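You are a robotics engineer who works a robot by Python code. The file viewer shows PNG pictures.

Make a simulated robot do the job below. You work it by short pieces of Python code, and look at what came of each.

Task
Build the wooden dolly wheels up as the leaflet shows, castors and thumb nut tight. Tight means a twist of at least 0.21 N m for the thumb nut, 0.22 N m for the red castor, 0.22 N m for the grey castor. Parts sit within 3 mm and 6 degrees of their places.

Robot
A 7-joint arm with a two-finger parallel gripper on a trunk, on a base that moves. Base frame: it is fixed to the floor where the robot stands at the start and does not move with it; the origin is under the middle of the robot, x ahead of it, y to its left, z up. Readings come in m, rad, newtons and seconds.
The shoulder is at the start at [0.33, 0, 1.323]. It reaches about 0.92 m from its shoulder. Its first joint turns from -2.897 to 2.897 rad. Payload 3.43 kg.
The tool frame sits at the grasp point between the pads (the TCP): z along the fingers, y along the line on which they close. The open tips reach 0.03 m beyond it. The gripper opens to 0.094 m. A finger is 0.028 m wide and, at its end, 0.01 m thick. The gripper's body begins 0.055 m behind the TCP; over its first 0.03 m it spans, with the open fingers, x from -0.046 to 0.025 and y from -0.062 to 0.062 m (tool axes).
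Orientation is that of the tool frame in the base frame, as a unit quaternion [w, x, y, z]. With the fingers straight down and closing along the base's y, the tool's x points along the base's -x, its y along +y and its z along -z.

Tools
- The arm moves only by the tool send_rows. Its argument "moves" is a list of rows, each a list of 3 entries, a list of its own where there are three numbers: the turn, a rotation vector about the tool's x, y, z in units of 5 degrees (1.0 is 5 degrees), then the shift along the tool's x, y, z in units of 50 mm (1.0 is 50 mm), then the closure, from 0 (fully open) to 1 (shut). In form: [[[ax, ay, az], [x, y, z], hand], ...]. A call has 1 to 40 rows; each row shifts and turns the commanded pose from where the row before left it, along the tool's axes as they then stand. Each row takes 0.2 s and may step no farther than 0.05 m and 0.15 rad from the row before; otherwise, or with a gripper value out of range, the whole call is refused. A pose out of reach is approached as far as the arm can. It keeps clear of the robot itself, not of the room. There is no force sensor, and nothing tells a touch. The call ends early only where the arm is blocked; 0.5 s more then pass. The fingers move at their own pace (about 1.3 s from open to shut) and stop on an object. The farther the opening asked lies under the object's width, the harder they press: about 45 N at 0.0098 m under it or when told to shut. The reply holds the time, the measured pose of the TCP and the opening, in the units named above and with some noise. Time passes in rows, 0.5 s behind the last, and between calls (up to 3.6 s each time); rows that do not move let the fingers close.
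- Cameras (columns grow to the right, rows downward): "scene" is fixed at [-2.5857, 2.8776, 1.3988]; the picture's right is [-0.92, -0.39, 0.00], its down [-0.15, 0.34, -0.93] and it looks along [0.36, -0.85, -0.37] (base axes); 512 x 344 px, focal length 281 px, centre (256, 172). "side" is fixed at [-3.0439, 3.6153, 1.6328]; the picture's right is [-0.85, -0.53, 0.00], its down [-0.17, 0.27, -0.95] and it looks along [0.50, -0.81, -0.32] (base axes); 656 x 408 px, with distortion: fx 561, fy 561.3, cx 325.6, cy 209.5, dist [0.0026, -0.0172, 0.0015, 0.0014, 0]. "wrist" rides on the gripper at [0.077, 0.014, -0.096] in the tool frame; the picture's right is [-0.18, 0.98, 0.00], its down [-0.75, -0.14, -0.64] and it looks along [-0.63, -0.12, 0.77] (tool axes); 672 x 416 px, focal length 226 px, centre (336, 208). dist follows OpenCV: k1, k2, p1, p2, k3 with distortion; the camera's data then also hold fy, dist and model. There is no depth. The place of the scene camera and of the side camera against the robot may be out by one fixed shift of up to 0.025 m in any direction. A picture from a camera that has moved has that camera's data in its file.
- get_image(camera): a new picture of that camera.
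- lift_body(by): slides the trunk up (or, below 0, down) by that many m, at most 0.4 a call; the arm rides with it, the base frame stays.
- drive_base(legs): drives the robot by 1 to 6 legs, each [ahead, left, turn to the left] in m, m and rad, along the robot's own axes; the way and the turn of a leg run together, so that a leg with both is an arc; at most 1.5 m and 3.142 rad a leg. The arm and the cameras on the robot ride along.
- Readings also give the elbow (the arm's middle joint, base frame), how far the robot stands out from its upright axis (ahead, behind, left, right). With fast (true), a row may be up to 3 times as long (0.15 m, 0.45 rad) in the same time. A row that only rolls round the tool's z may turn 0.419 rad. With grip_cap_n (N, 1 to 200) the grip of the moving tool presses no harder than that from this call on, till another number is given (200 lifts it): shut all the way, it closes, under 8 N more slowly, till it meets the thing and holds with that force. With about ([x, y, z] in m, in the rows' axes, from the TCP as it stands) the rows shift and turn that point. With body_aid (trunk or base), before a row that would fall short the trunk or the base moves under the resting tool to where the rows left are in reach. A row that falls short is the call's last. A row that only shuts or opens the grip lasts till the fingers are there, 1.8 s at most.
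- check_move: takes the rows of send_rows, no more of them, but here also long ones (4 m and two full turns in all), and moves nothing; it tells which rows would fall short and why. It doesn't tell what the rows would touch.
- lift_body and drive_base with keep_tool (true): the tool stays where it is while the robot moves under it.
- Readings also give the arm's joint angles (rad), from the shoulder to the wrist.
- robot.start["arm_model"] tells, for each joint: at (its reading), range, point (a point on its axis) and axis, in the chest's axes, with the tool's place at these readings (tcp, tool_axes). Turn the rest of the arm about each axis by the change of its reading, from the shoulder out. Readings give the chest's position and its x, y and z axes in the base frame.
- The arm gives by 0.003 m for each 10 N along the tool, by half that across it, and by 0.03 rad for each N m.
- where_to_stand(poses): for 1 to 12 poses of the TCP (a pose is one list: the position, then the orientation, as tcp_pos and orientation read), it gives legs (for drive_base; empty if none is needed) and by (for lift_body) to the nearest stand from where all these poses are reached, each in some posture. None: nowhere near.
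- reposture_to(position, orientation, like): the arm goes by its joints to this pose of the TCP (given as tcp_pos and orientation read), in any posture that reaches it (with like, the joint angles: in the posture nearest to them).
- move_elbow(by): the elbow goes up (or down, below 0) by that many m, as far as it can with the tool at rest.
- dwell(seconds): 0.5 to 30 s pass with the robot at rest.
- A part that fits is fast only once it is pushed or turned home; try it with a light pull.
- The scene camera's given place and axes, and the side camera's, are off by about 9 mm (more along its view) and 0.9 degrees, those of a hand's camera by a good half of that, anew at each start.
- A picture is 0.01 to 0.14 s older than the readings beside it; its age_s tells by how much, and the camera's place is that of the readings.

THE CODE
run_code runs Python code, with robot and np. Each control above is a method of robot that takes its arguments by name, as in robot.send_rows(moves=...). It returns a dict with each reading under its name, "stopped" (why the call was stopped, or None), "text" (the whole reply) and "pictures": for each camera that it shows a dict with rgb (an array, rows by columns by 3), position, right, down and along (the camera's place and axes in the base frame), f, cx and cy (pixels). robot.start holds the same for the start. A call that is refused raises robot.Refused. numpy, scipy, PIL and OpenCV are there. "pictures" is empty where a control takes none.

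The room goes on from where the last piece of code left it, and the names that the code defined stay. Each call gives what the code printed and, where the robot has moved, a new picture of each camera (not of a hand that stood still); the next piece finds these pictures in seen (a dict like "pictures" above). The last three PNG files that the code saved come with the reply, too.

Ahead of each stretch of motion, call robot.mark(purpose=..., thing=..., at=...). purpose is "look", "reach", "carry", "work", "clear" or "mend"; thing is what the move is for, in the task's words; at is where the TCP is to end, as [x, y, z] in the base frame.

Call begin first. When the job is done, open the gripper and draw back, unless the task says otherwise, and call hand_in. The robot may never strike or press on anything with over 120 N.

Request:
begin()

```text
The code runs in /workdir/runs/start0.
clock: 0.0
tcp_pos: [0.5522, 0.3447, 1.1484]
orientation: [0.0, 0.0, 1.0, 0.0]
grip_width: 0.0939
joint angles: [-1.944, 1.449, 1.382, 1.918, -1.518, -1.789, 0.044]
elbow: [0.2269, 0.3581, 1.2861]
trunk travel left (down, up): [-0.518, 0.092]
robot x, y, heading: [0.0001, 0.0019, -0.001]
stands out: [0.598, 0.45, 0.455, 0.29]
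chest position: [0.3308, 0.0005, 1.3231]
chest axes: [[1.0, 0.0, -0.0001], [0.0, 1.0, -0.0002], [0.0001, 0.0002, 1.0]]
at 0 s; pictures: scene, wrist, side
```

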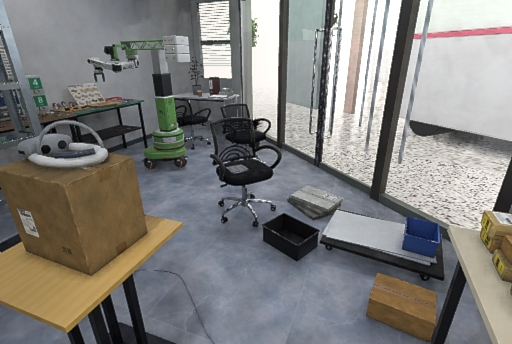

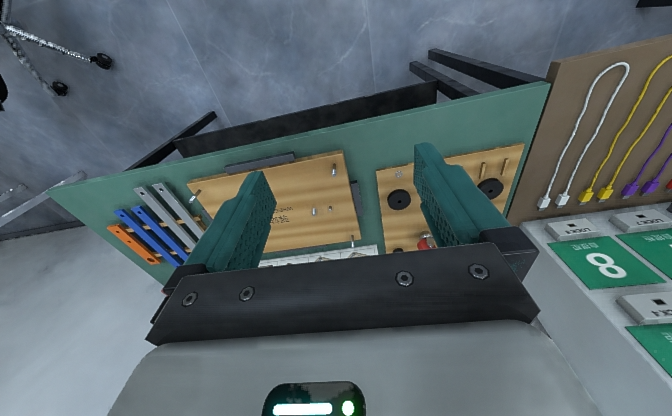

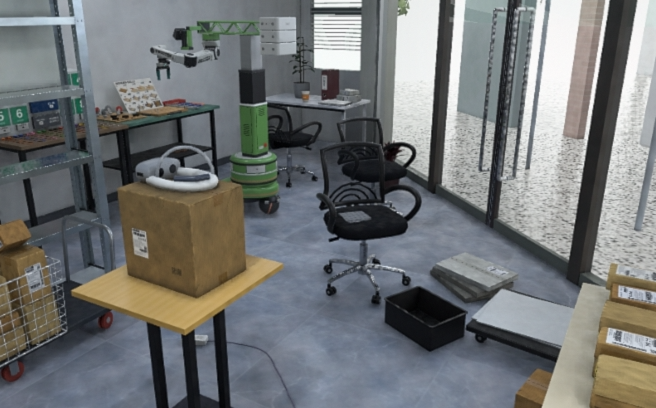

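```python
import pprint
from PIL import Image
s=robot.start
for k,v in s.items():
    if k!='pictures': print(k, v)
for k,p in s['pictures'].items():
    print(k,{a:b for a,b in p.items() if a!='rgb'})
def up(rgb,box,sc,name):
    im=Image.fromarray(np.asarray(rgb).astype(np.uint8)).crop(box)
    im=im.resize((int(im.width*sc),int(im.height*sc)),Image.LANCZOS); im.save(name)
up(s['pictures']['wrist']['rgb'],(0,0,672,416),2.2,'w.png')
up(s['pictures']['side']['rgb'],(0,0,330,220),4.5,'s.png')
up(s['pictures']['scene']['rgb'],(0,10,230,180),6,'c.png')
```

```text
stopped None
text clock: 0.0
tcp_pos: [0.5522, 0.3447, 1.1484]
orientation: [0.0, 0.0, 1.0, 0.0]
grip_width: 0.0939
joint angles: [-1.944, 1.449, 1.382, 1.918, -1.518, -1.789, 0.044]
elbow: [0.2269, 0.3581, 1.2861]
trunk travel left (down, up): [-0.518, 0.092]
robot x, y, heading: [0.0001, 0.0019, -0.001]
stands out: [0.598, 0.45, 0.455, 0.29]
chest position: [0.3308, 0.0005, 1.3231]
chest axes: [[1.0, 0.0, -0.0001], [0.0, 1.0, -0.0002], [0.0001, 0.0002, 1.0]]
clock 0.0
tcp_pos [0.5522, 0.3447, 1.1484]
orientation [0.0, 0.0, 1.0, 0.0]
grip_width 0.0939
joint angles [-1.944, 1.449, 1.382, 1.918, -1.518, -1.789, 0.044]
elbow [0.2269, 0.3581, 1.2861]
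trunk travel left (down, up) [-0.518, 0.092]
robot x, y, heading [0.0001, 0.0019, -0.001]
stands out [0.598, 0.45, 0.455, 0.29]
chest position [0.3308, 0.0005, 1.3231]
chest axes [[1.0, 0.0, -0.0001], [0.0, 1.0, -0.0002], [0.0001, 0.0002, 1.0]]
arm_model {'at': [-1.94499, 1.44932, 1.38178, 1.91777, -1.51913, -1.78914, 0.04398], 'range': [[-2.86234, 2.86234], [-1.15192, 2.16421], [-2.56563, 2.56563], [0.03491, 2.56563], [-2.86234, 2.86234], [-2.00713, 2.00713], [-3.00197, 3.00197]], 'point': [[-0.0001, -0.0002, 0.1003], [-0.0001, -0.0002, 0.0003], [-0.0405, 0.1026, -0.0132], [-0.1008, 0.3568, -0.0377], [0.0007, 0.3989, -0.0168], [0.2217, 0.344, 0.0317], [0.2217, 0.344, -0.0383]], 'axis': [[0.0001, 0.0002, -1.0], [0.9308, 0.3655, 0.0002], [-0.3628, 0.924, -0.1211], [0.2185, -0.042, -0.9749], [0.9753, 0.0433, 0.2167], [0.0444, -0.999, 0.0], [0.0, 0.0, -1.0]], 'slides': [False, False, False, False, False, False, False], 'tcp': [0.2217, 0.344, -0.1733], 'tool_axes': [[-1.0, -0.0005, 0.0], [-0.0005, 1.0, 0.0], [0.0, 0.0, -1.0]]}
scene {'position': array([-2.5857,  2.8776,  1.3988]), 'right': array([-0.9196, -0.3928,  0.    ]), 'down': array([-0.1461,  0.3421, -0.9282]), 'along': array([ 0.3646, -0.8536, -0.372 ]), 'f': 281.0, 'cx': 256.0, 'cy': 172.0, 'age_s': 0.028}
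wrist {'position': array([0.4746, 0.3599, 1.2453]), 'right': array([ 1.829e-01,  9.831e-01, -7.000e-04]), 'down': array([ 0.7547, -0.1399,  0.641 ]), 'along': array([ 0.6301, -0.1178, -0.7675]), 'f': 225.6, 'cx': 336.0, 'cy': 208.0, 'age_s': 0.032}
side {'position': array([-3.0439,  3.6153,  1.6328]), 'right': array([-0.851 , -0.5252,  0.    ]), 'down': array([-0.1683,  0.2727, -0.9473]), 'along': array([ 0.4975, -0.8061, -0.3204]), 'f': 561.0, 'cx': 325.6, 'cy': 209.5, 'fy': 561.3, 'dist': array([ 0.0026, -0.0172,  0.0015,  0.0014,  0.    ]), 'model': 'radial', 'age_s': 0.015}
at 0 s; pictures: w.png, s.png, c.png
```

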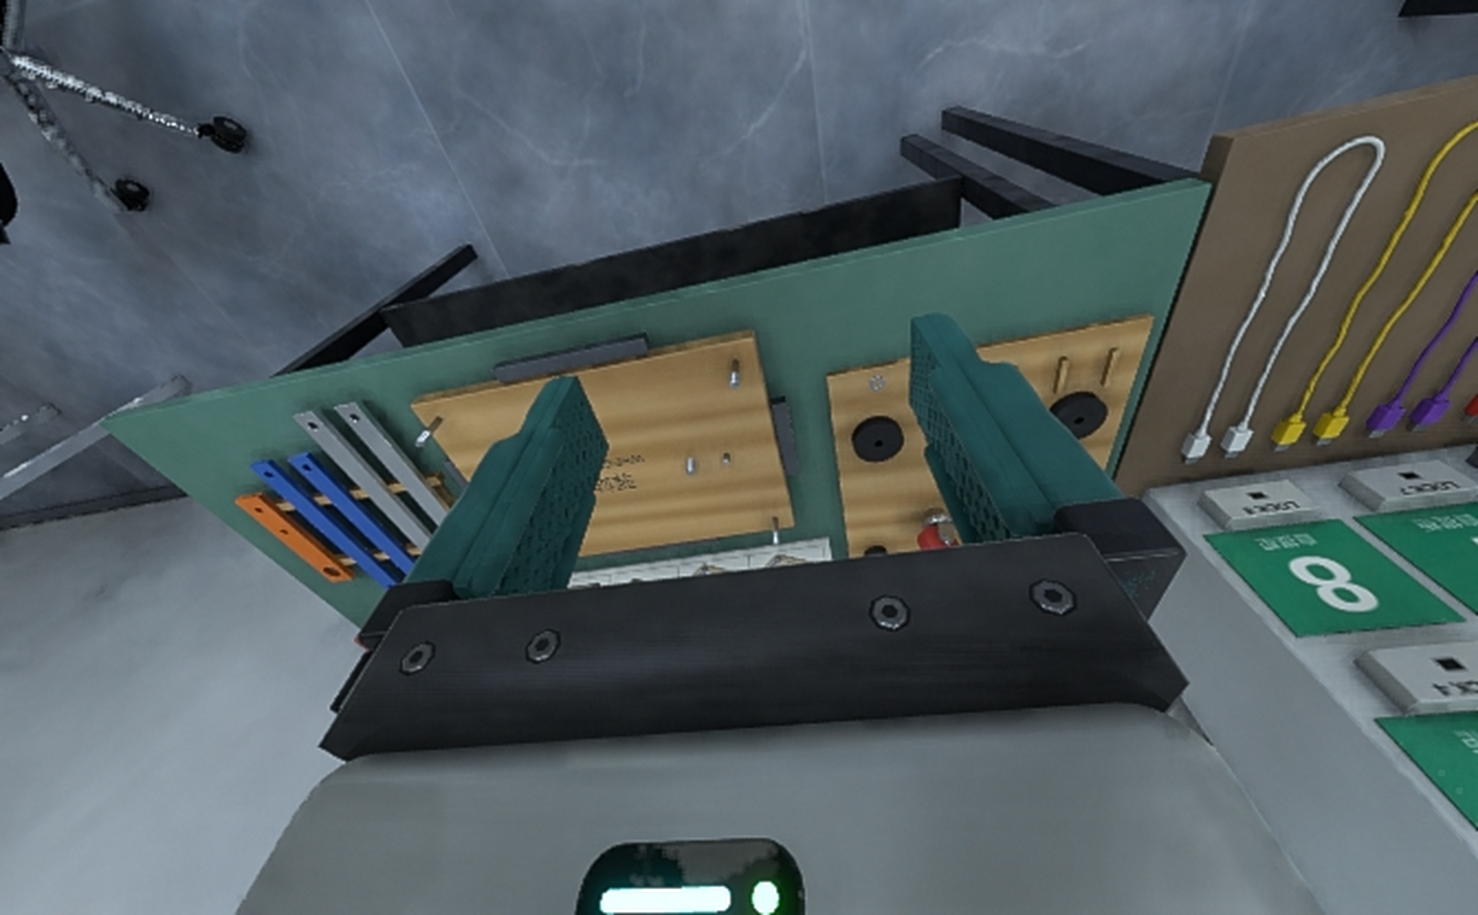

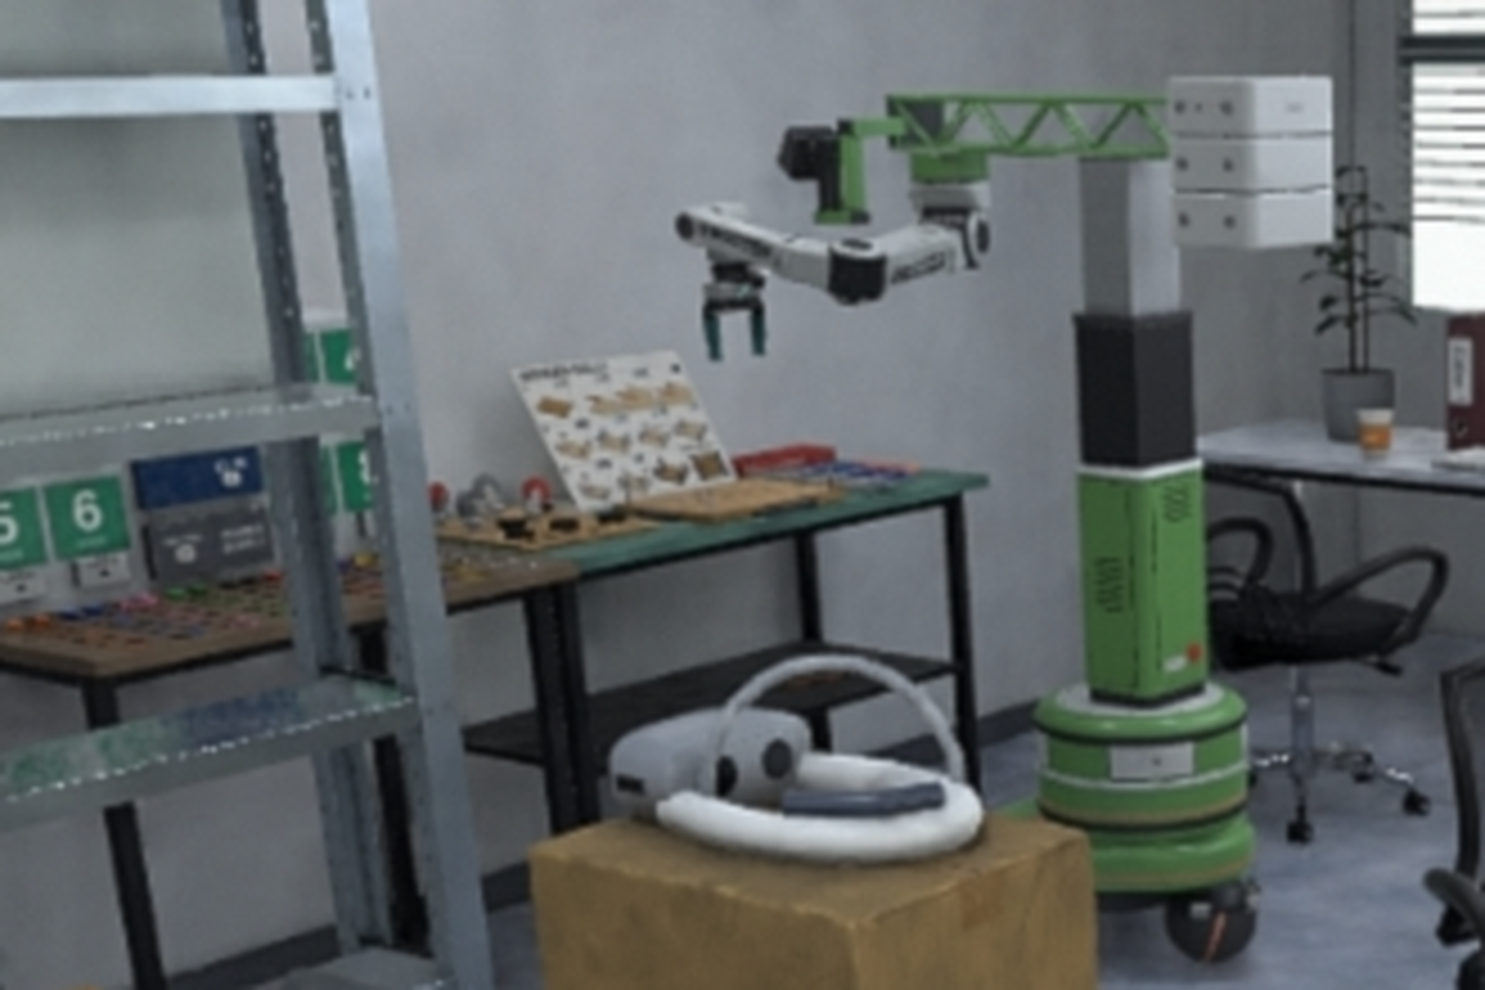

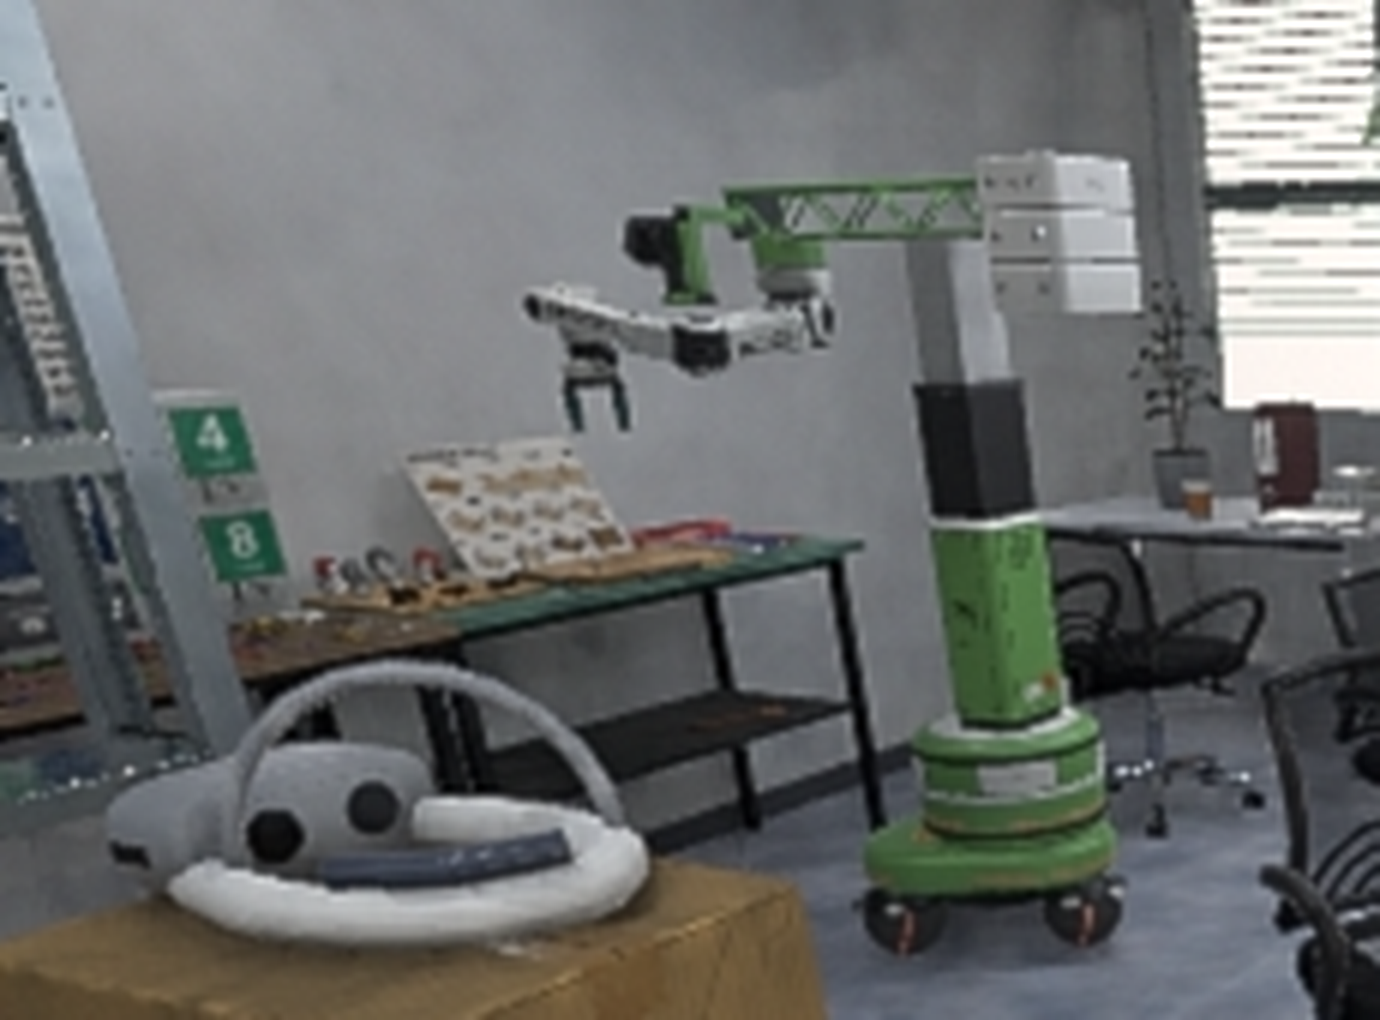

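```python
from scipy.spatial.transform import Rotation as Rot
import cv2
np.set_printoptions(precision=4,suppress=True,linewidth=160)
def ray(p,u,v):
    d=np.array(p['along'])+np.array(p['right'])*(u-p['cx'])/p['f']+np.array(p['down'])*(v-p['cy'])/p['f']
    return np.array(p['position']),d/np.linalg.norm(d)
def onz(p,u,v,z):
    o,d=ray(p,u,v); return o+d*(z-o[2])/d[2]
def proj(p,X):
    X=np.asarray(X,float); d=X-np.array(p['position'])
    a=d@np.array(p['along'])
    return np.stack([p['cx']+p['f']*(d@np.array(p['right']))/a,p['cy']+p['f']*(d@np.array(p['down']))/a],-1)
def tri(obs):
    A=np.zeros((3,3));b=np.zeros(3)
    for p,u,v in obs:
        o,d=ray(p,u,v);M=np.eye(3)-np.outer(d,d);A+=M;b+=M@o
    X=np.linalg.solve(A,b)
    return X,[np.round(proj(p,X)-[u,v],1) for p,u,v in obs]
W0=s['pictures']['wrist'];S0=s['pictures']['side'];C0=s['pictures']['scene']
print(tri([(W0,48,190),(S0,219.3,106.2)]))
print(tri([(W0,549,82),(S0,128.4,126.2)]))
print(proj(S0,s['tcp_pos']),proj(C0,s['tcp_pos']))
for z in (0.78,0.8,0.82):
  print(z)
  for n,(u,v) in dict(tr=(48,190),tl=(549,82),b1=(187.5,184),b2=(342,151),b3=(361,239),t1=(376,171),t2=(524,143),leafL=(377,245),leafR=(262,261),cast=(425,240)).items():
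    print(n,onz(W0,u,v,z))
```

```text
(array([ 0.6398, -0.3906,  0.8313]), [array([-24.7,   2.2]), array([-2.4,  2.8])])
(array([0.609 , 0.677 , 0.8372]), [array([-2.4, -1.9]), array([-0.6, -0.4])])
[161.1757  82.3456] [99.7084 81.6872]
0.78
tr [ 0.666  -0.4149  0.78  ]
tl [0.6321 0.727  0.78  ]
b1 [ 0.7138 -0.0579  0.78  ]
b2 [0.697  0.3317 0.78  ]
b3 [0.991  0.3407 0.78  ]
t1 [0.7618 0.4023 0.78  ]
t2 [0.7506 0.7221 0.78  ]
leafL [1.0274 0.3865 0.78  ]
leafR [1.0385 0.0029 0.78  ]
cast [1.031  0.5319 0.78  ]
0.8
tr [ 0.6578 -0.3816  0.8   ]
tl [0.6254 0.7112 0.8   ]
b1 [ 0.7035 -0.04    0.8   ]
b2 [0.6875 0.3329 0.8   ]
b3 [0.9688 0.3415 0.8   ]
t1 [0.7495 0.4004 0.8   ]
t2 [0.7387 0.7066 0.8   ]
leafL [1.0037 0.3854 0.8   ]
leafR [1.0143 0.0183 0.8   ]
cast [1.007  0.5245 0.8   ]
0.82
tr [ 0.6496 -0.3483  0.82  ]
tl [0.6186 0.6955 0.82  ]
b1 [ 0.6933 -0.022   0.82  ]
b2 [0.6779 0.3341 0.82  ]
b3 [0.9466 0.3423 0.82  ]
t1 [0.7371 0.3986 0.82  ]
t2 [0.7268 0.691  0.82  ]
leafL [0.9799 0.3842 0.82  ]
leafR [0.9901 0.0336 0.82  ]
cast [0.9831 0.5171 0.82  ]
at 0 s; pictures: none, as the robot has not moved
```

```python
def onplane(p,u,v,n,c):
    o,d=ray(p,u,v); n=np.array(n,float); return o+d*(c-o@n)/(d@n)
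for n,(u,v),y in [('tl',(113.8,82.7),.385),('bl',(129.5,113.3),.385),('tr',(150,78),0.02),('br',(164.4,107.8),0.02)]:
    print(n,onplane(S0,u,v,[0,1,0],y))
for n,(u,v),y in [('tl',(405/6,10+462/6),.385),('bl',(472/6,10+578/6),.385),('tr',(565/6,10+437/6),0.02),('br',(635/6,10+548/6),0.02)]:
    print(n,onplane(C0,u,v,[0,1,0],y))
import inspect
print([m for m in dir(robot) if not m.startswith('_')])
```

```text
tl [1.0905 0.385  1.1199]
bl [0.9324 0.385  0.8704]
tr [1.0492 0.02   1.1317]
br [0.8979 0.02   0.8742]
tl [1.1004 0.385  1.0709]
bl [0.9736 0.385  0.835 ]
tr [1.0665 0.02   1.098 ]
br [0.9104 0.02   0.8561]
['Refused', 'start']
at 0 s; pictures: none, as the robot has not moved
```

```python
q=[0,0,1,0]
print(onz(W0,215,113,0),onz(W0,412,64,0),onz(W0,430,52,0))
print(onz(W0,176,141,0.3),onz(W0,436,82,0.3))
for n,(u,v) in dict(g1=(140,191),g2=(158,186),b1=(121,213),b2=(137,209),o1=(113,228),o2=(155,262),b3=(178,264)).items(): print(n,onz(W0,u,v,0.83))
r=robot.where_to_stand(poses=[[0.85,-0.25,0.84]+q,[1.05,0.65,0.86]+q,[1.05,0.45,0.86]+q,[0.72,0.0,0.86]+q,[0.72,0.3,0.86]+q,[0.93,0.0,0.86]+q])
print(r['text'])
```

```text
[ 0.7318 -0.344  -0.    ] [0.6968 0.6802 0.    ] [0.6643 0.7595 0.    ]
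[ 0.7474 -0.4038  0.3   ] [0.7178 0.6925 0.3   ]
g1 [ 0.6857 -0.1299  0.83  ]
g2 [ 0.681  -0.0806  0.83  ]
b1 [ 0.7353 -0.2238  0.83  ]
b2 [ 0.7312 -0.1758  0.83  ]
o1 [ 0.7766 -0.2847  0.83  ]
o2 [ 0.9241 -0.2764  0.83  ]
b3 [ 0.9455 -0.2147  0.83  ]
legs: [[0.45, 0.225, 0.0]]
by: 0.0
at 0 s; pictures: scene, wrist, side
```

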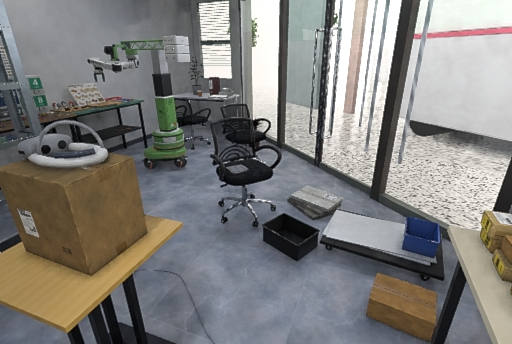

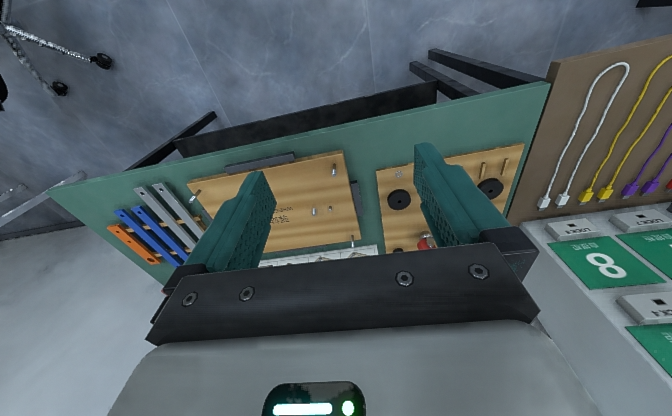

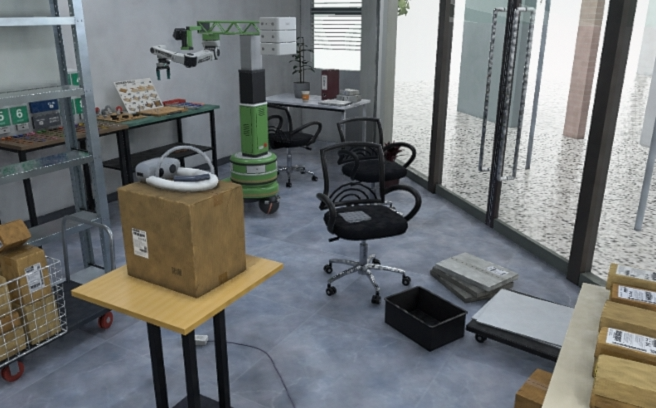

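```python
AM=s['arm_model']
q0=np.array(AM['at']);QR=np.array(AM['range']);PT=np.array(AM['point']);AX=np.array(AM['axis']);AX/=np.linalg.norm(AX,axis=1)[:,None]
T0p=np.array(AM['tcp']);T0R=Rot.from_matrix(np.array(AM['tool_axes']).T).as_matrix()
def fk(q,full=False):
    R=np.eye(3);t=np.zeros(3);pts=[];axs=[]
    for i in range(7):
        pts.append(R@PT[i]+t);axs.append(R@AX[i])
        Ri=Rot.from_rotvec(AX[i]*(q[i]-q0[i])).as_matrix()
        t=t+R@(PT[i]-Ri@PT[i]);R=R@Ri
    if full: return R@T0p+t,R@T0R,np.array(pts),np.array(axs)
    return R@T0p+t,R@T0R
def ik(p,R,qi,chest,it=200):
    q=np.array(qi,float);p=np.array(p)-np.array(chest)
    for k in range(it):
        pp,RR,pts,axs=fk(q,True)
        e=np.r_[p-pp,0.3*Rot.from_matrix(R@RR.T).as_rotvec()]
        if np.linalg.norm(e)<1e-5:break
        J=np.vstack([np.cross(axs,pp-pts).T,0.3*axs.T])
        dq=J.T@np.linalg.solve(J@J.T+1e-4*np.eye(6),e)
        m=np.abs(dq).max()
        if m>0.15:dq*=0.15/m
        q=np.clip(q+dq,QR[:,0],QR[:,1])
    return q,np.linalg.norm(e)
def q2R(q): return Rot.from_quat([q[1],q[2],q[3],q[0]]).as_matrix()
def R2q(R):
    x=Rot.from_matrix(R).as_quat();return [float(x[3]),float(x[0]),float(x[1]),float(x[2])]
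RD=q2R([0,0,1,0])
def Rz(a): return Rot.from_euler('z',a,degrees=True).as_matrix()
def Ry(a): return Rot.from_euler('y',a,degrees=True).as_matrix()
def Rx(a): return Rot.from_euler('x',a,degrees=True).as_matrix()
for ch in ([0.58,0.25,1.323],[0.58,0.25,1.25]):
  print(ch)
  for p in [[0.85,-0.25,0.84],[1.05,0.65,0.85],[1.05,0.45,0.85],[0.72,0.0,0.85],[0.72,0.3,0.85],[0.72,0.3,0.95],[0.93,0.0,0.85],[0.93,0.3,0.85]]:
    qq,e=ik(p,RD,q0,ch);print(p,qq,round(e,4))
  qq,e=ik([0.92,0.2,1.03],Ry(-45)@RD,q0,ch);print(qq,e)
```

```text
[0.58, 0.25, 1.323]
[0.85, -0.25, 0.84] [ 0.501   0.8958  1.174   0.9814 -0.8089 -1.4737 -1.3802] 0.0
[1.05, 0.65, 0.85] [-1.1179  1.1243  1.4741  0.6165 -1.2278 -1.2641  0.4699] 0.0
[1.05, 0.45, 0.85] [-1.1701  1.0462  1.6199  1.2617 -1.0782 -1.3766 -0.1536] 0.0
[0.72, 0.0, 0.85] [-0.9812  0.3348  2.0736  2.132  -0.315  -1.9481 -1.2364] 0.0
[0.72, 0.3, 0.85] [-2.0879  0.9411  2.3809  2.3653 -0.5912 -1.5808 -0.5495] 0.0
[0.72, 0.3, 0.95] [-1.881   1.062   2.1336  2.5656 -0.8467 -1.7369 -0.7879] 0.0072
[0.93, 0.0, 0.85] [-0.4029  0.7889  1.5349  1.6152 -0.79   -1.6273 -1.1741] 0.0
[0.93, 0.3, 0.85] [-1.3274  0.9139  1.8333  1.8489 -0.8714 -1.5407 -0.6223] 0.0
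[-1.1967  1.0307  1.8192  2.5656 -0.3041 -1.687  -1.2046] 0.01822779470082855
[0.58, 0.25, 1.25]
[0.85, -0.25, 0.84] [ 0.4371  1.028   1.288   1.1319 -0.9655 -1.5672 -1.4907] 0.0
[1.05, 0.65, 0.85] [-1.2071  1.2178  1.49    0.8301 -1.2544 -1.3924  0.3629] 0.0
[1.05, 0.45, 0.85] [-1.1973  1.1523  1.5905  1.3973 -1.1608 -1.4827 -0.2225] 0.0
[0.72, 0.0, 0.85] [-0.4512  0.609   1.7314  2.2199 -0.6728 -2.0071 -1.6396] 0.0
[0.72, 0.3, 0.85] [-1.9862  0.9951  2.2109  2.5325 -0.75   -1.7313 -0.6719] 0.0
[0.72, 0.3, 0.95] [-1.6261  1.3357  1.9339  2.5656 -1.1454 -1.6306 -1.0967] 0.0559
[0.93, 0.0, 0.85] [-0.3758  0.956   1.5366  1.729  -0.9654 -1.6892 -1.3053] 0.0
[0.93, 0.3, 0.85] [-1.285   1.0357  1.75    1.9745 -1.0123 -1.63   -0.7216] 0.0
[-0.9403  1.4988  1.6702  2.5656 -0.6675 -1.6782 -1.6561] 0.036175812251341234
at 0 s; pictures: none, as the robot has not moved
```

```python
from scipy.spatial.transform import Slerp
class St: pass
C=St(); C.p=np.array([0.5522,0.3447,1.1484]); C.R=RD.copy(); C.g=0.0; C.last=s
def rows_from(poses,p=None,R=None):
    p=C.p.copy() if p is None else p; R=C.R.copy() if R is None else R
    rows=[]
    for (pn,Rn,g) in poses:
        rv=Rot.from_matrix(R.T@Rn).as_rotvec(); d=R.T@(pn-p)
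        rows.append([[float(x) for x in np.degrees(rv)/5],[float(x) for x in d/0.05],float(np.clip(g,0,1))])
        p=pn;R=Rn
    return rows
def plan(wps,v=0.04,w=0.12,wz=0.36,blend=0.04,ease=True,nmin=2):
    """wps: list of (p,R,g); flowing path through them"""
    P=[C.p]+[np.array(a[0],float) for a in wps];Rs=[C.R]+[a[1] for a in wps];G=[C.g]+[a[2] for a in wps]
    T=[0]
    for i in range(1,len(P)):
        rv=Rot.from_matrix(Rs[i-1].T@Rs[i]).as_rotvec()
        vv=wps[i-1][3] if len(wps[i-1])>3 else v
        T.append(T[-1]+max(np.linalg.norm(P[i]-P[i-1])/vv,np.linalg.norm(rv)/w,1e-3))
    T=np.array(T);P=np.array(P);sl=Slerp(T,Rot.from_matrix(np.array(Rs)))
    acc=min(1.5,T[-1]) if ease else 0
    n=max(nmin,int(np.ceil(T[-1]+acc)))
    tt=np.arange(1,n+1)/n*(T[-1]+acc)
    def sf(t):
        if acc==0:return t
        if t<acc:return t*t/(2*acc)
        if t>T[-1]:return T[-1]-(T[-1]+acc-t)**2/(2*acc)
        return t-acc/2
    out=[]
    for t in tt:
        u=min(max(sf(t),0),T[-1])
        h=min(blend/v*0.5,u,T[-1]-u)
        us=np.linspace(u-h,u+h,9)
        p=np.array([np.interp(us,T,P[:,k]).mean() for k in range(3)])
        out.append((p,sl(u).as_matrix(),float(np.interp(u,T,G))))
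    return out
def report(r):
    C.last=r
    mp=np.array(r['tcp_pos']);mR=q2R(r['orientation'])
    print('t',r['clock'],'stop',r['stopped'],'tcp',mp,'err mm',np.round((mp-C.p)*1000,1),'rot err deg',np.round(np.degrees(Rot.from_matrix(mR@C.R.T).as_rotvec()),2),'w',r['grip_width'])
    print('   q',r['joint angles'],'chest',r['chest position'])
def send(poses,quiet=False,**kw):
    r=None
    for i in range(0,len(poses),40):
        ps=poses[i:i+40]
        r=robot.send_rows(moves=rows_from(ps),**kw)
        C.p,C.R,C.g=np.array(ps[-1][0]),ps[-1][1],ps[-1][2]
        C.last=r
        if not quiet or r['stopped']: report(r)
        if r['stopped']: print(r['text']);break
    return r
def chk(poses):
    r=robot.check_move(moves=rows_from(poses[:40]));print(r['text']);return r
PIC={}
def snap(name,n=6):
    ps=[robot.get_image(camera='wrist') for i in range(n)]
    pp=[x['pictures']['wrist'] for x in ps]
    p=dict(pp[-1]);p['rgb']=np.mean([np.asarray(x['rgb'],float) for x in pp],0)
    for k in ('position','right','down','along'):p[k]=np.mean([x[k] for x in pp],0)
    if 'tcp_pos' in ps[0]:
        p['tcp']=np.mean([x['tcp_pos'] for x in ps],0);p['R']=Rot.from_matrix([q2R(x['orientation']) for x in ps]).mean().as_matrix();p['w']=np.mean([x['grip_width'] for x in ps])
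    p['cp']=C.p.copy();p['cR']=C.R.copy()
    PIC[name]=p;return p
def show(p,box=(0,0,672,416),sc=2.2,name='w.png',flip=False):
    im=Image.fromarray(np.clip(p['rgb'],0,255).astype(np.uint8)).crop(box)
    im=im.resize((int(im.width*sc),int(im.height*sc)),Image.BICUBIC)
    if flip: im=im.rotate(180)
    im.save(name)
CAM=np.array([0.077,0.014,-0.096])
def tcp_for_cam(c,R): return np.array(c)-R@CAM
snap('start')
R1=Rz(8)@Ry(-22)@RD
p1=tcp_for_cam([0.63,0.28,1.21],R1);print(p1)
pl=plan([(p1,R1,0)]);chk(pl)
robot.mark(purpose='look',thing='leaflet and parts',at=list(p1))
r=send(pl)
print(r['text'],r['pictures'].keys())
p=snap('ov1');show(p)
print({k:v for k,v in p.items() if k!='rgb'})
```

```text
[0.7383 0.2811 1.1498]
every row is in reach
t 1.8 stop None tcp [0.7394 0.2804 1.1508] err mm [ 1.1 -0.7  1. ] rot err deg [-0.28  0.13  0.01] w 0.0939
   q [-1.597, 1.389, 1.333, 1.859, -1.326, -1.489, -0.351] chest [0.3309, 0.0005, 1.3231]
clock: 1.8
tcp_pos: [0.7394, 0.2804, 1.1508]
orientation: [0.189, -0.069, 0.979, 0.011]
grip_width: 0.0939
joint angles: [-1.597, 1.389, 1.333, 1.859, -1.326, -1.489, -0.351]
elbow: [0.3561, 0.3666, 1.2643]
joints allow a turn about the tool's z of: [1.571, -2.793]
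trunk travel left (down, up): [-0.518, 0.092]
robot x, y, heading: [0.0001, 0.0019, -0.001]
stands out: [0.77, 0.45, 0.434, 0.29]
chest position: [0.3309, 0.0005, 1.3231]
chest axes: [[1.0, 0.0001, -0.0002], [-0.0001, 1.0, -0.0001], [0.0002, 0.0001, 1.0]] dict_keys([])
{'position': array([0.6292, 0.2807, 1.2114]), 'right': array([0.0321, 0.9973, 0.0659]), 'down': array([ 0.4757, -0.0732,  0.8766]), 'along': array([ 0.8791,  0.0033, -0.4767]), 'f': 225.6, 'cx': 336.0, 'cy': 208.0, 'age_s': 0.024, 'cp': array([0.7383, 0.2811, 1.1498]), 'cR': array([[-0.9182, -0.1392,  0.371 ],
       [-0.129 ,  0.9903,  0.0521],
       [-0.3746,  0.    , -0.9272]])}
at 2 s; pictures: scene, wrist, side, w.png
```

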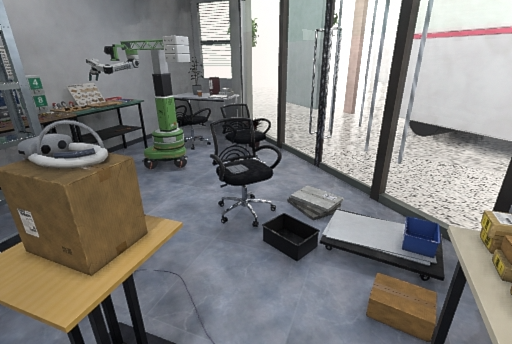

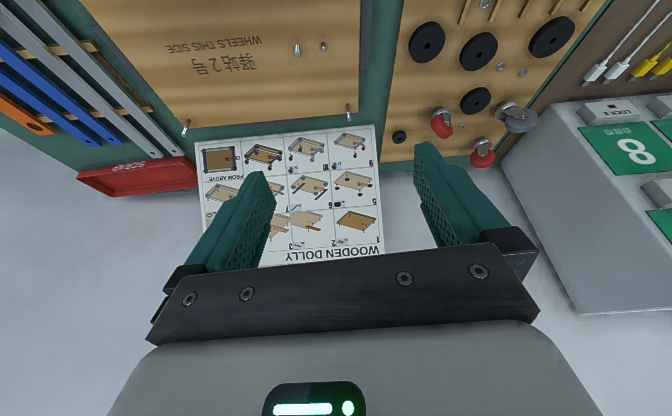

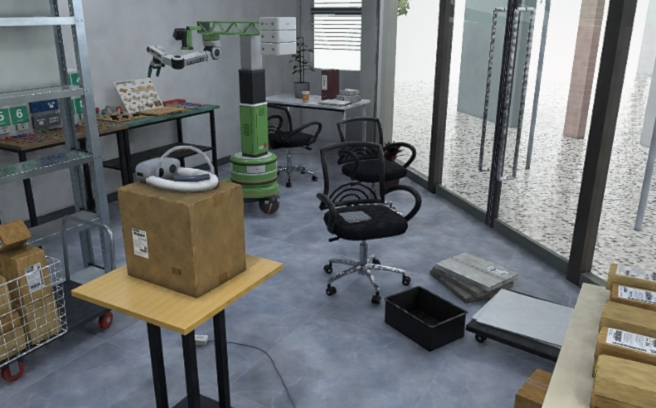

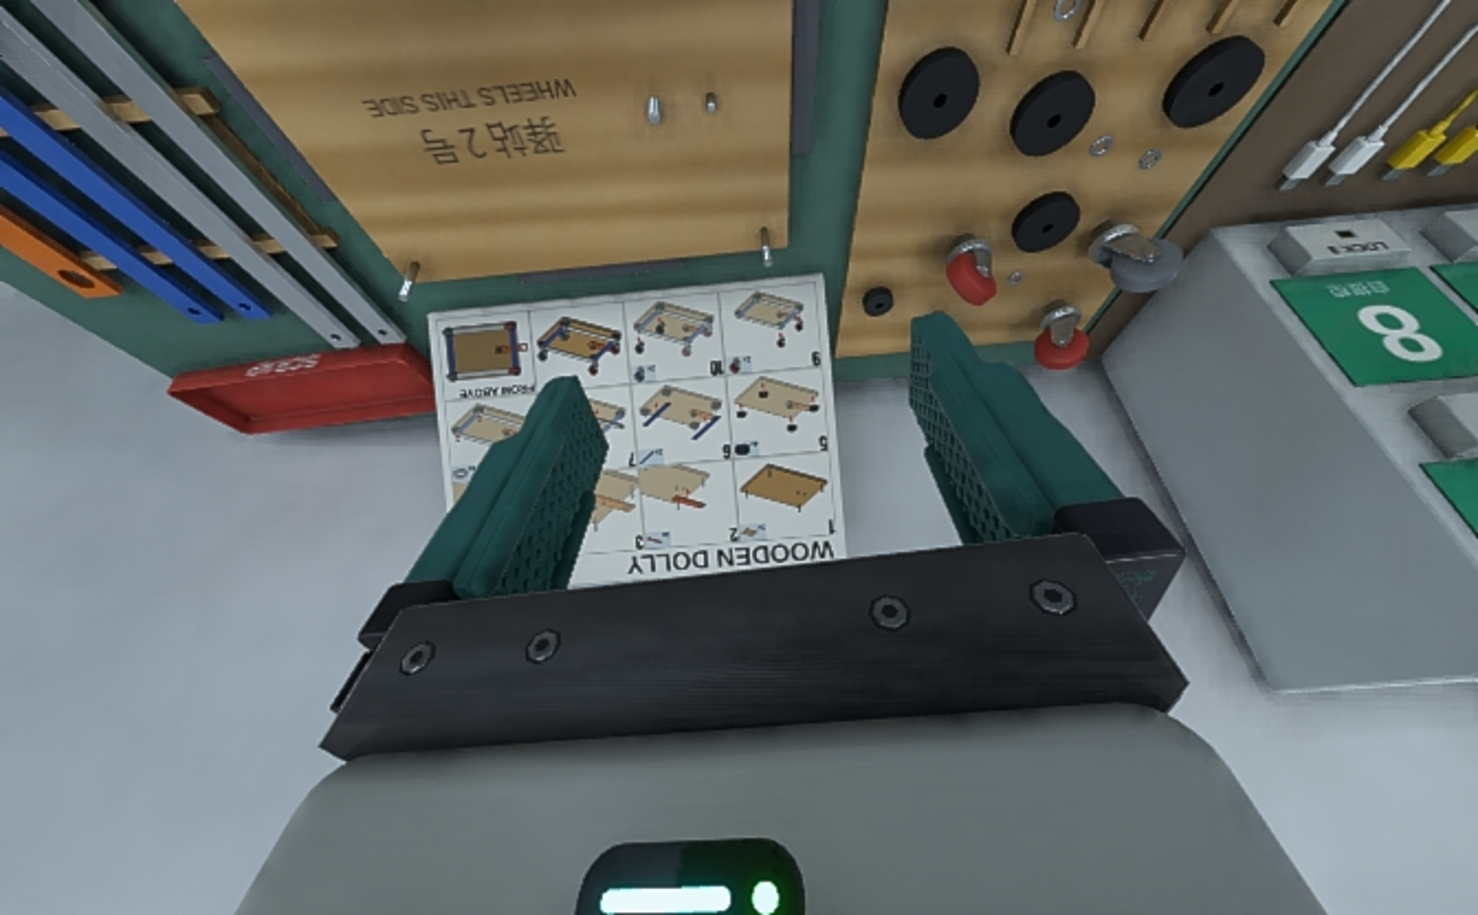

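```python
A=PIC['ov1'];B=PIC['start']
show(A,(370,0,630,190),5.5,'a.png',True)
show(A,(185,115,395,275),7,'b.png',True)
show(B,(370,130,540,260),8,'c.png',True)
# board corners
print(tri([(A,788/2.2,247/2.2),(B,793/2.2,526/2.2)]))
print(tri([(A,767/2.2,260/2.2),(B,775/2.2,541/2.2)]))
print(tri([(A,654/2.2,118/2.2),(B,691/2.2,470/2.2)]))
print(tri([(A,939/2.2,100/2.2),(B,879/2.2,443/2.2)]))
for z in (0.80,0.81,0.82):print(onz(A,195,142,z),onz(A,374.5,124.5,z))
```

```text
(array([0.9407, 0.3412, 0.8255]), [array([-0.1, -0.1]), array([0.1, 0.1])])
(array([0.9262, 0.3186, 0.8584]), [array([0., 0.]), array([-0.,  0.])])
(array([0.82  , 0.2405, 0.8335]), [array([0.5, 0.3]), array([-0.3, -0.1])])
(array([0.8276, 0.4464, 0.8227]), [array([0.6, 0.7]), array([-0.5, -0.3])])
[ 1.0117 -0.0373  0.8   ] [0.9982 0.3852 0.8   ]
[ 1.0024 -0.0296  0.81  ] [0.9892 0.3826 0.81  ]
[ 0.9931 -0.0219  0.82  ] [0.9803 0.3801 0.82  ]
at 2 s; pictures: a.png, b.png, c.png
```

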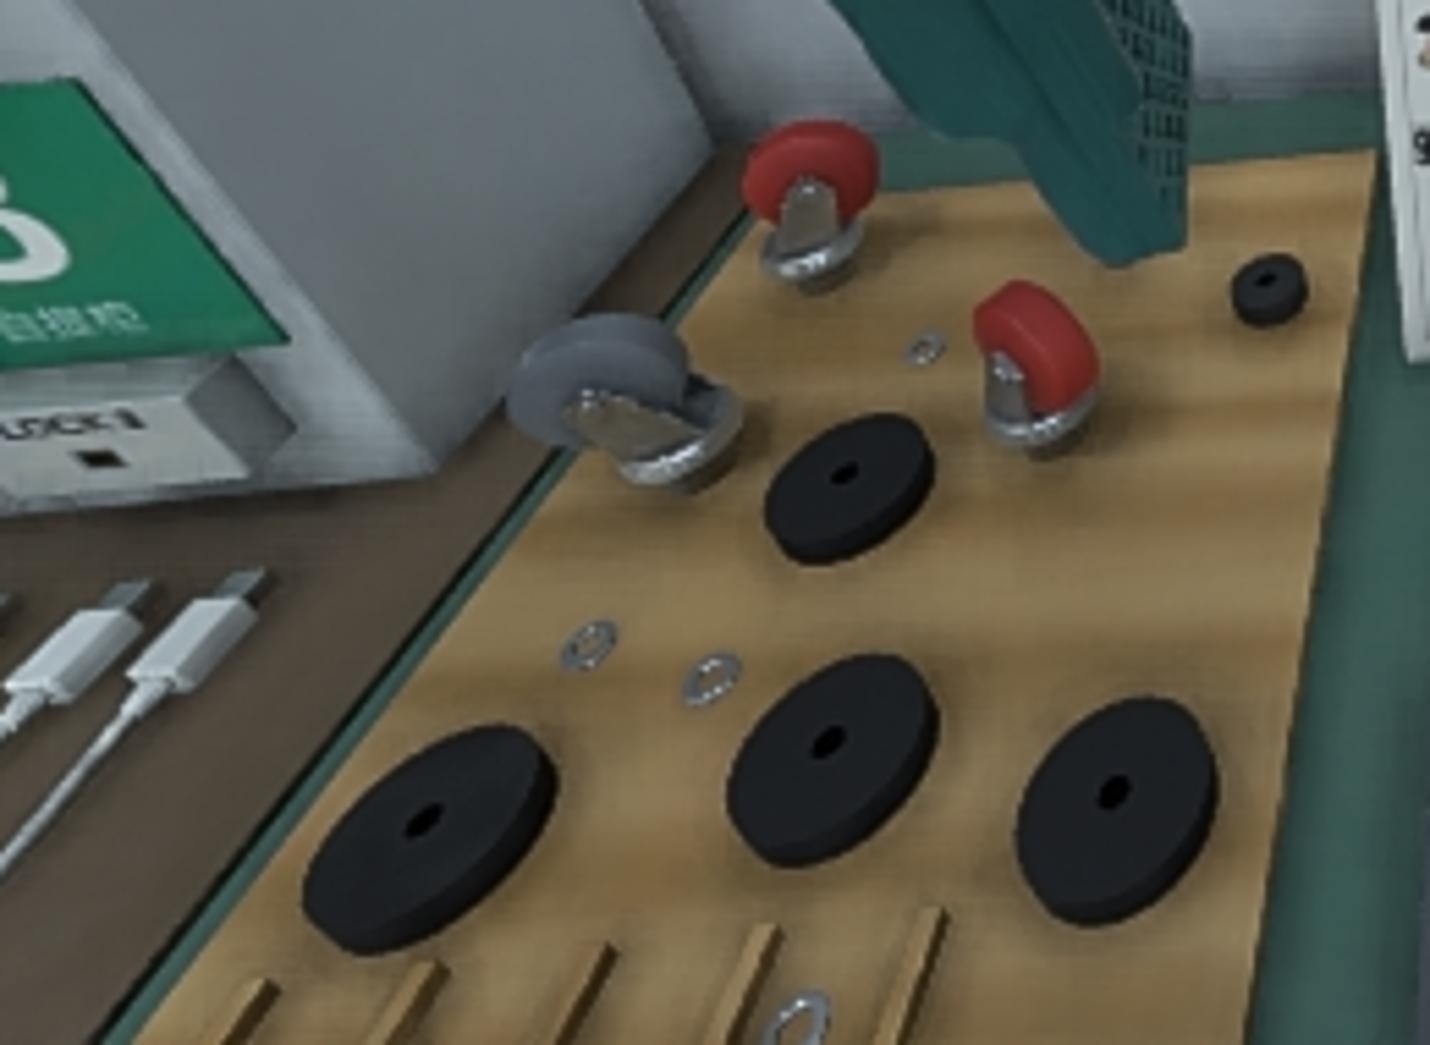

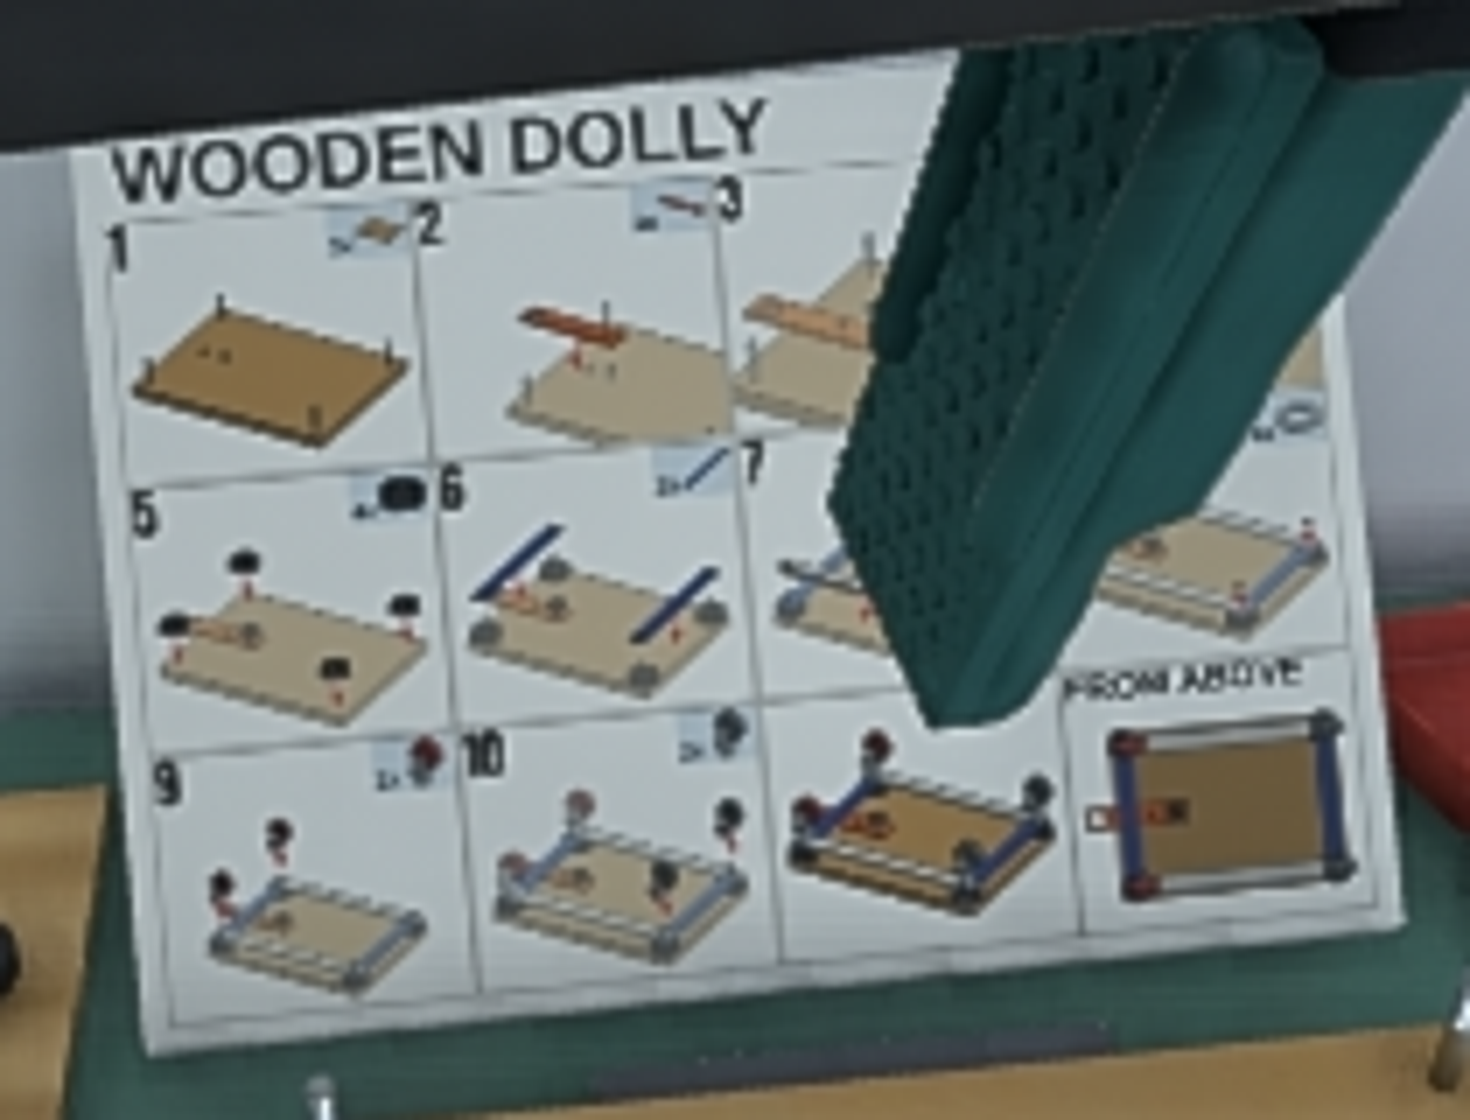

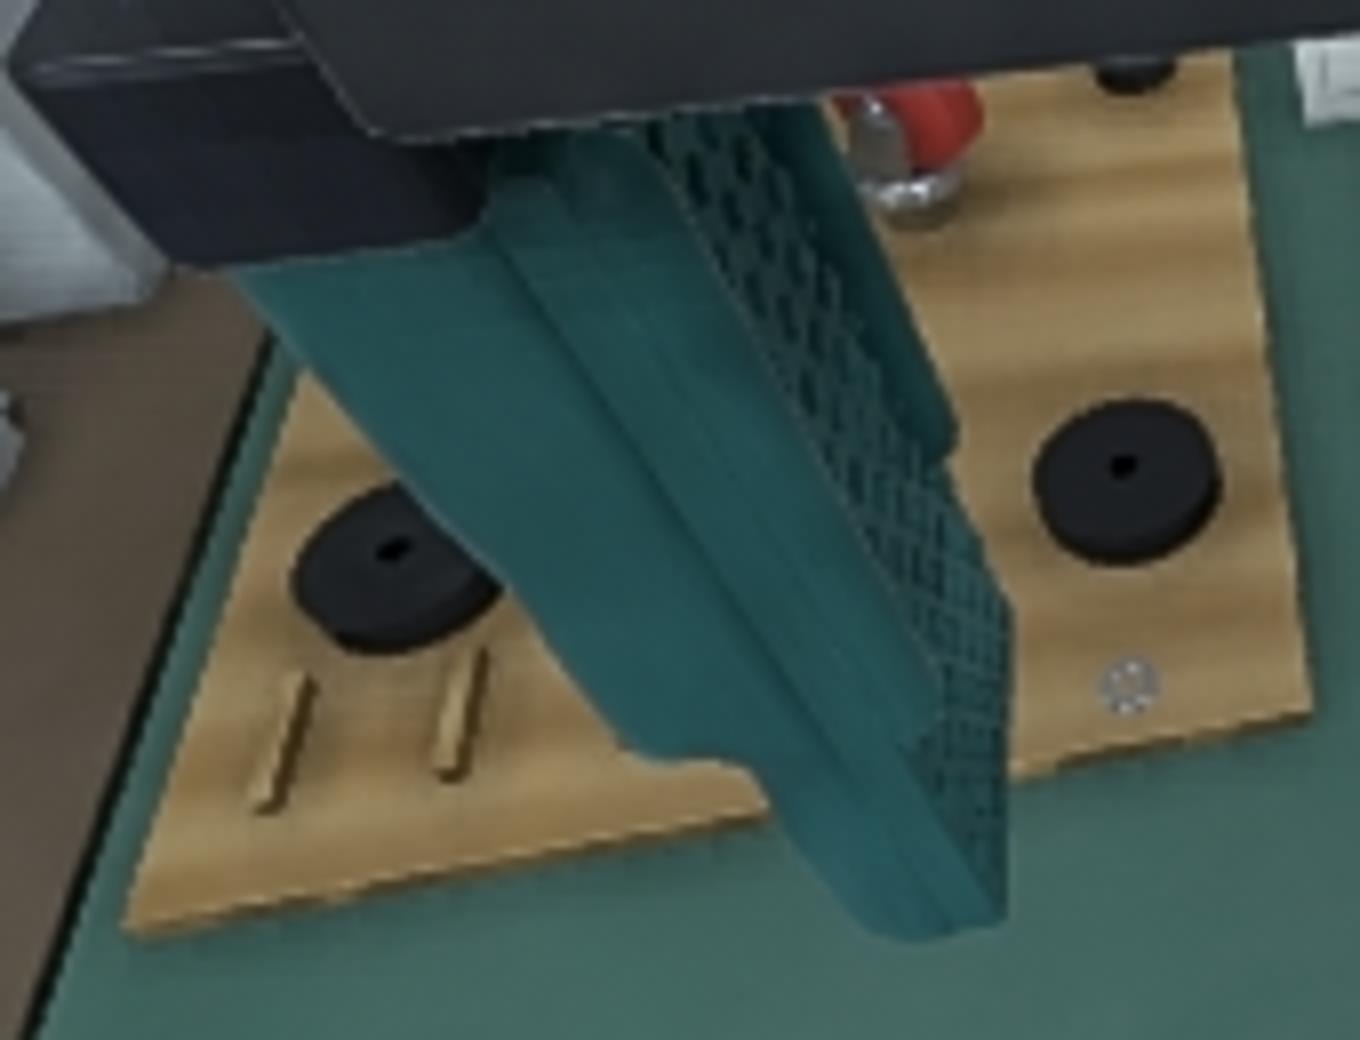

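```python
print(onplane(A,384,254,[0,1,0],0.385))
cR=np.array([A['right'],A['down'],A['along']]).T
Rm=q2R(C.last['orientation'])
CR=RD.T@np.array([W0['right'],W0['down'],W0['along']]).T
CR=Rot.from_matrix(CR).as_matrix()
def vcam(p,R):
    M=R@CR
    return dict(position=p+R@CAM,right=M[:,0],down=M[:,1],along=M[:,2],f=225.6,cx=336,cy=208)
R2=Rz(6)@Ry(-42)@RD
p2=tcp_for_cam([0.82,0.09,1.09],R2)
V=vcam(p2,R2);print(p2)
for X in [(1.0,-0.03,.805),(1.0,0.18,.805),(1.0,0.385,.805),(1.14,-0.03,1.08),(1.14,0.18,1.08),(1.14,0.385,1.08)]: print(X,proj(V,X))
pl=plan([(p2,R2,0)]);chk(pl)
```

```text
[1.1403 0.385  1.0637]
[0.9423 0.0888 1.0702]
(1.0, -0.03, 0.805) [185.8379 -34.1275]
(1.0, 0.18, 0.805) [398.2785 -64.6068]
(1.0, 0.385, 0.805) [611.4402 -95.1897]
(1.14, -0.03, 1.08) [258.5491 244.6247]
(1.14, 0.18, 1.08) [406.2533 226.2168]
(1.14, 0.385, 1.08) [553.2096 207.9021]
every row is in reach
at 2 s; pictures: scene, wrist, side
```

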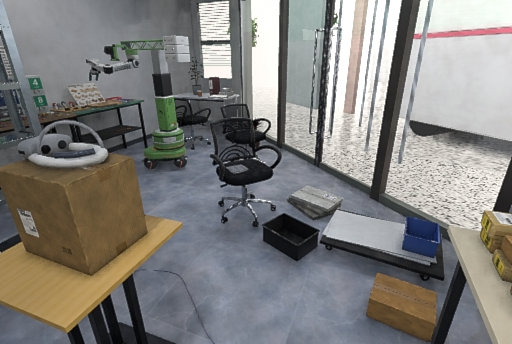

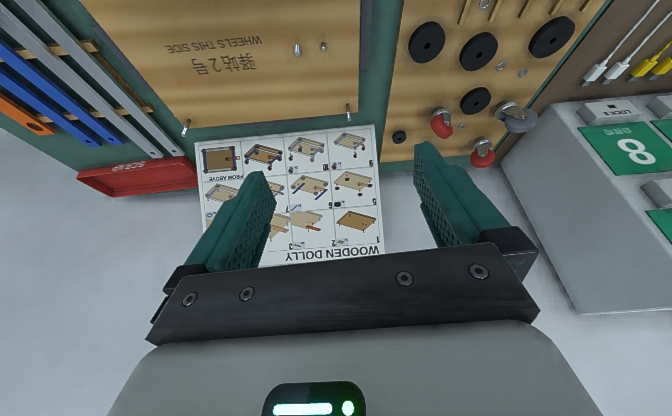

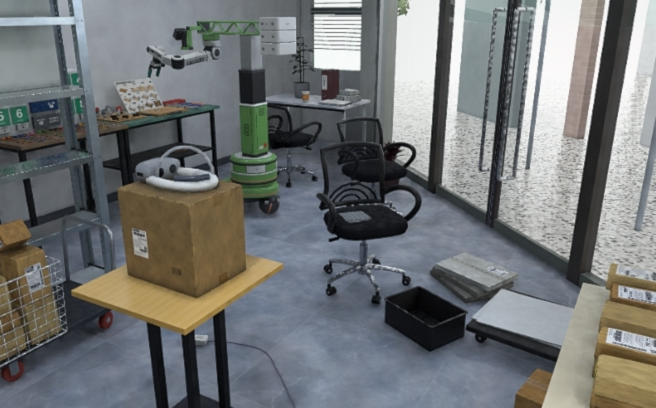

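```python
R2=Rz(6)@Ry(-34)@RD
p2=tcp_for_cam([0.82,0.075,1.11],R2)
pl=plan([(p2,R2,0)])
robot.mark(purpose='look',thing='leaflet',at=list(p2))
r=send(pl)
p=snap('lf',12)
def rect(p,o,ex,ey,W,H,ppm,name=None):
    xs=(np.arange(int(W*ppm))+.5)/ppm;ys=(np.arange(int(H*ppm))+.5)/ppm
    X=np.array(o)[None,None]+xs[None,:,None]*np.array(ex)+ys[:,None,None]*np.array(ey)
    uv=proj(p,X).astype(np.float32)
    im=cv2.remap(np.asarray(p['rgb'],np.float32),uv[...,0]-.5,uv[...,1]-.5,cv2.INTER_CUBIC)
    im=np.clip(im,0,255).astype(np.uint8)
    if name:Image.fromarray(im).save(name)
    return im
ey=np.array([0.995-1.14,0,0.805-1.064]);ey/=np.linalg.norm(ey)
rect(p,np.array([1.14,0.40,1.064])-0.015*ey,[0,-1,0],ey,0.45,0.33,3400,'a.png');
```

```text
t 4.1 stop None tcp [0.9385 0.0728 1.0726] err mm [ 0.2 -0.6 -0.9] rot err deg [-0.17 -0.01  0.06] w 0.0939
   q [-0.955, 1.286, 1.41, 1.613, -0.899, -1.288, -0.742] chest [0.3297, 0.0006, 1.3211]
at 4 s; pictures: scene, wrist, side, a.png
```

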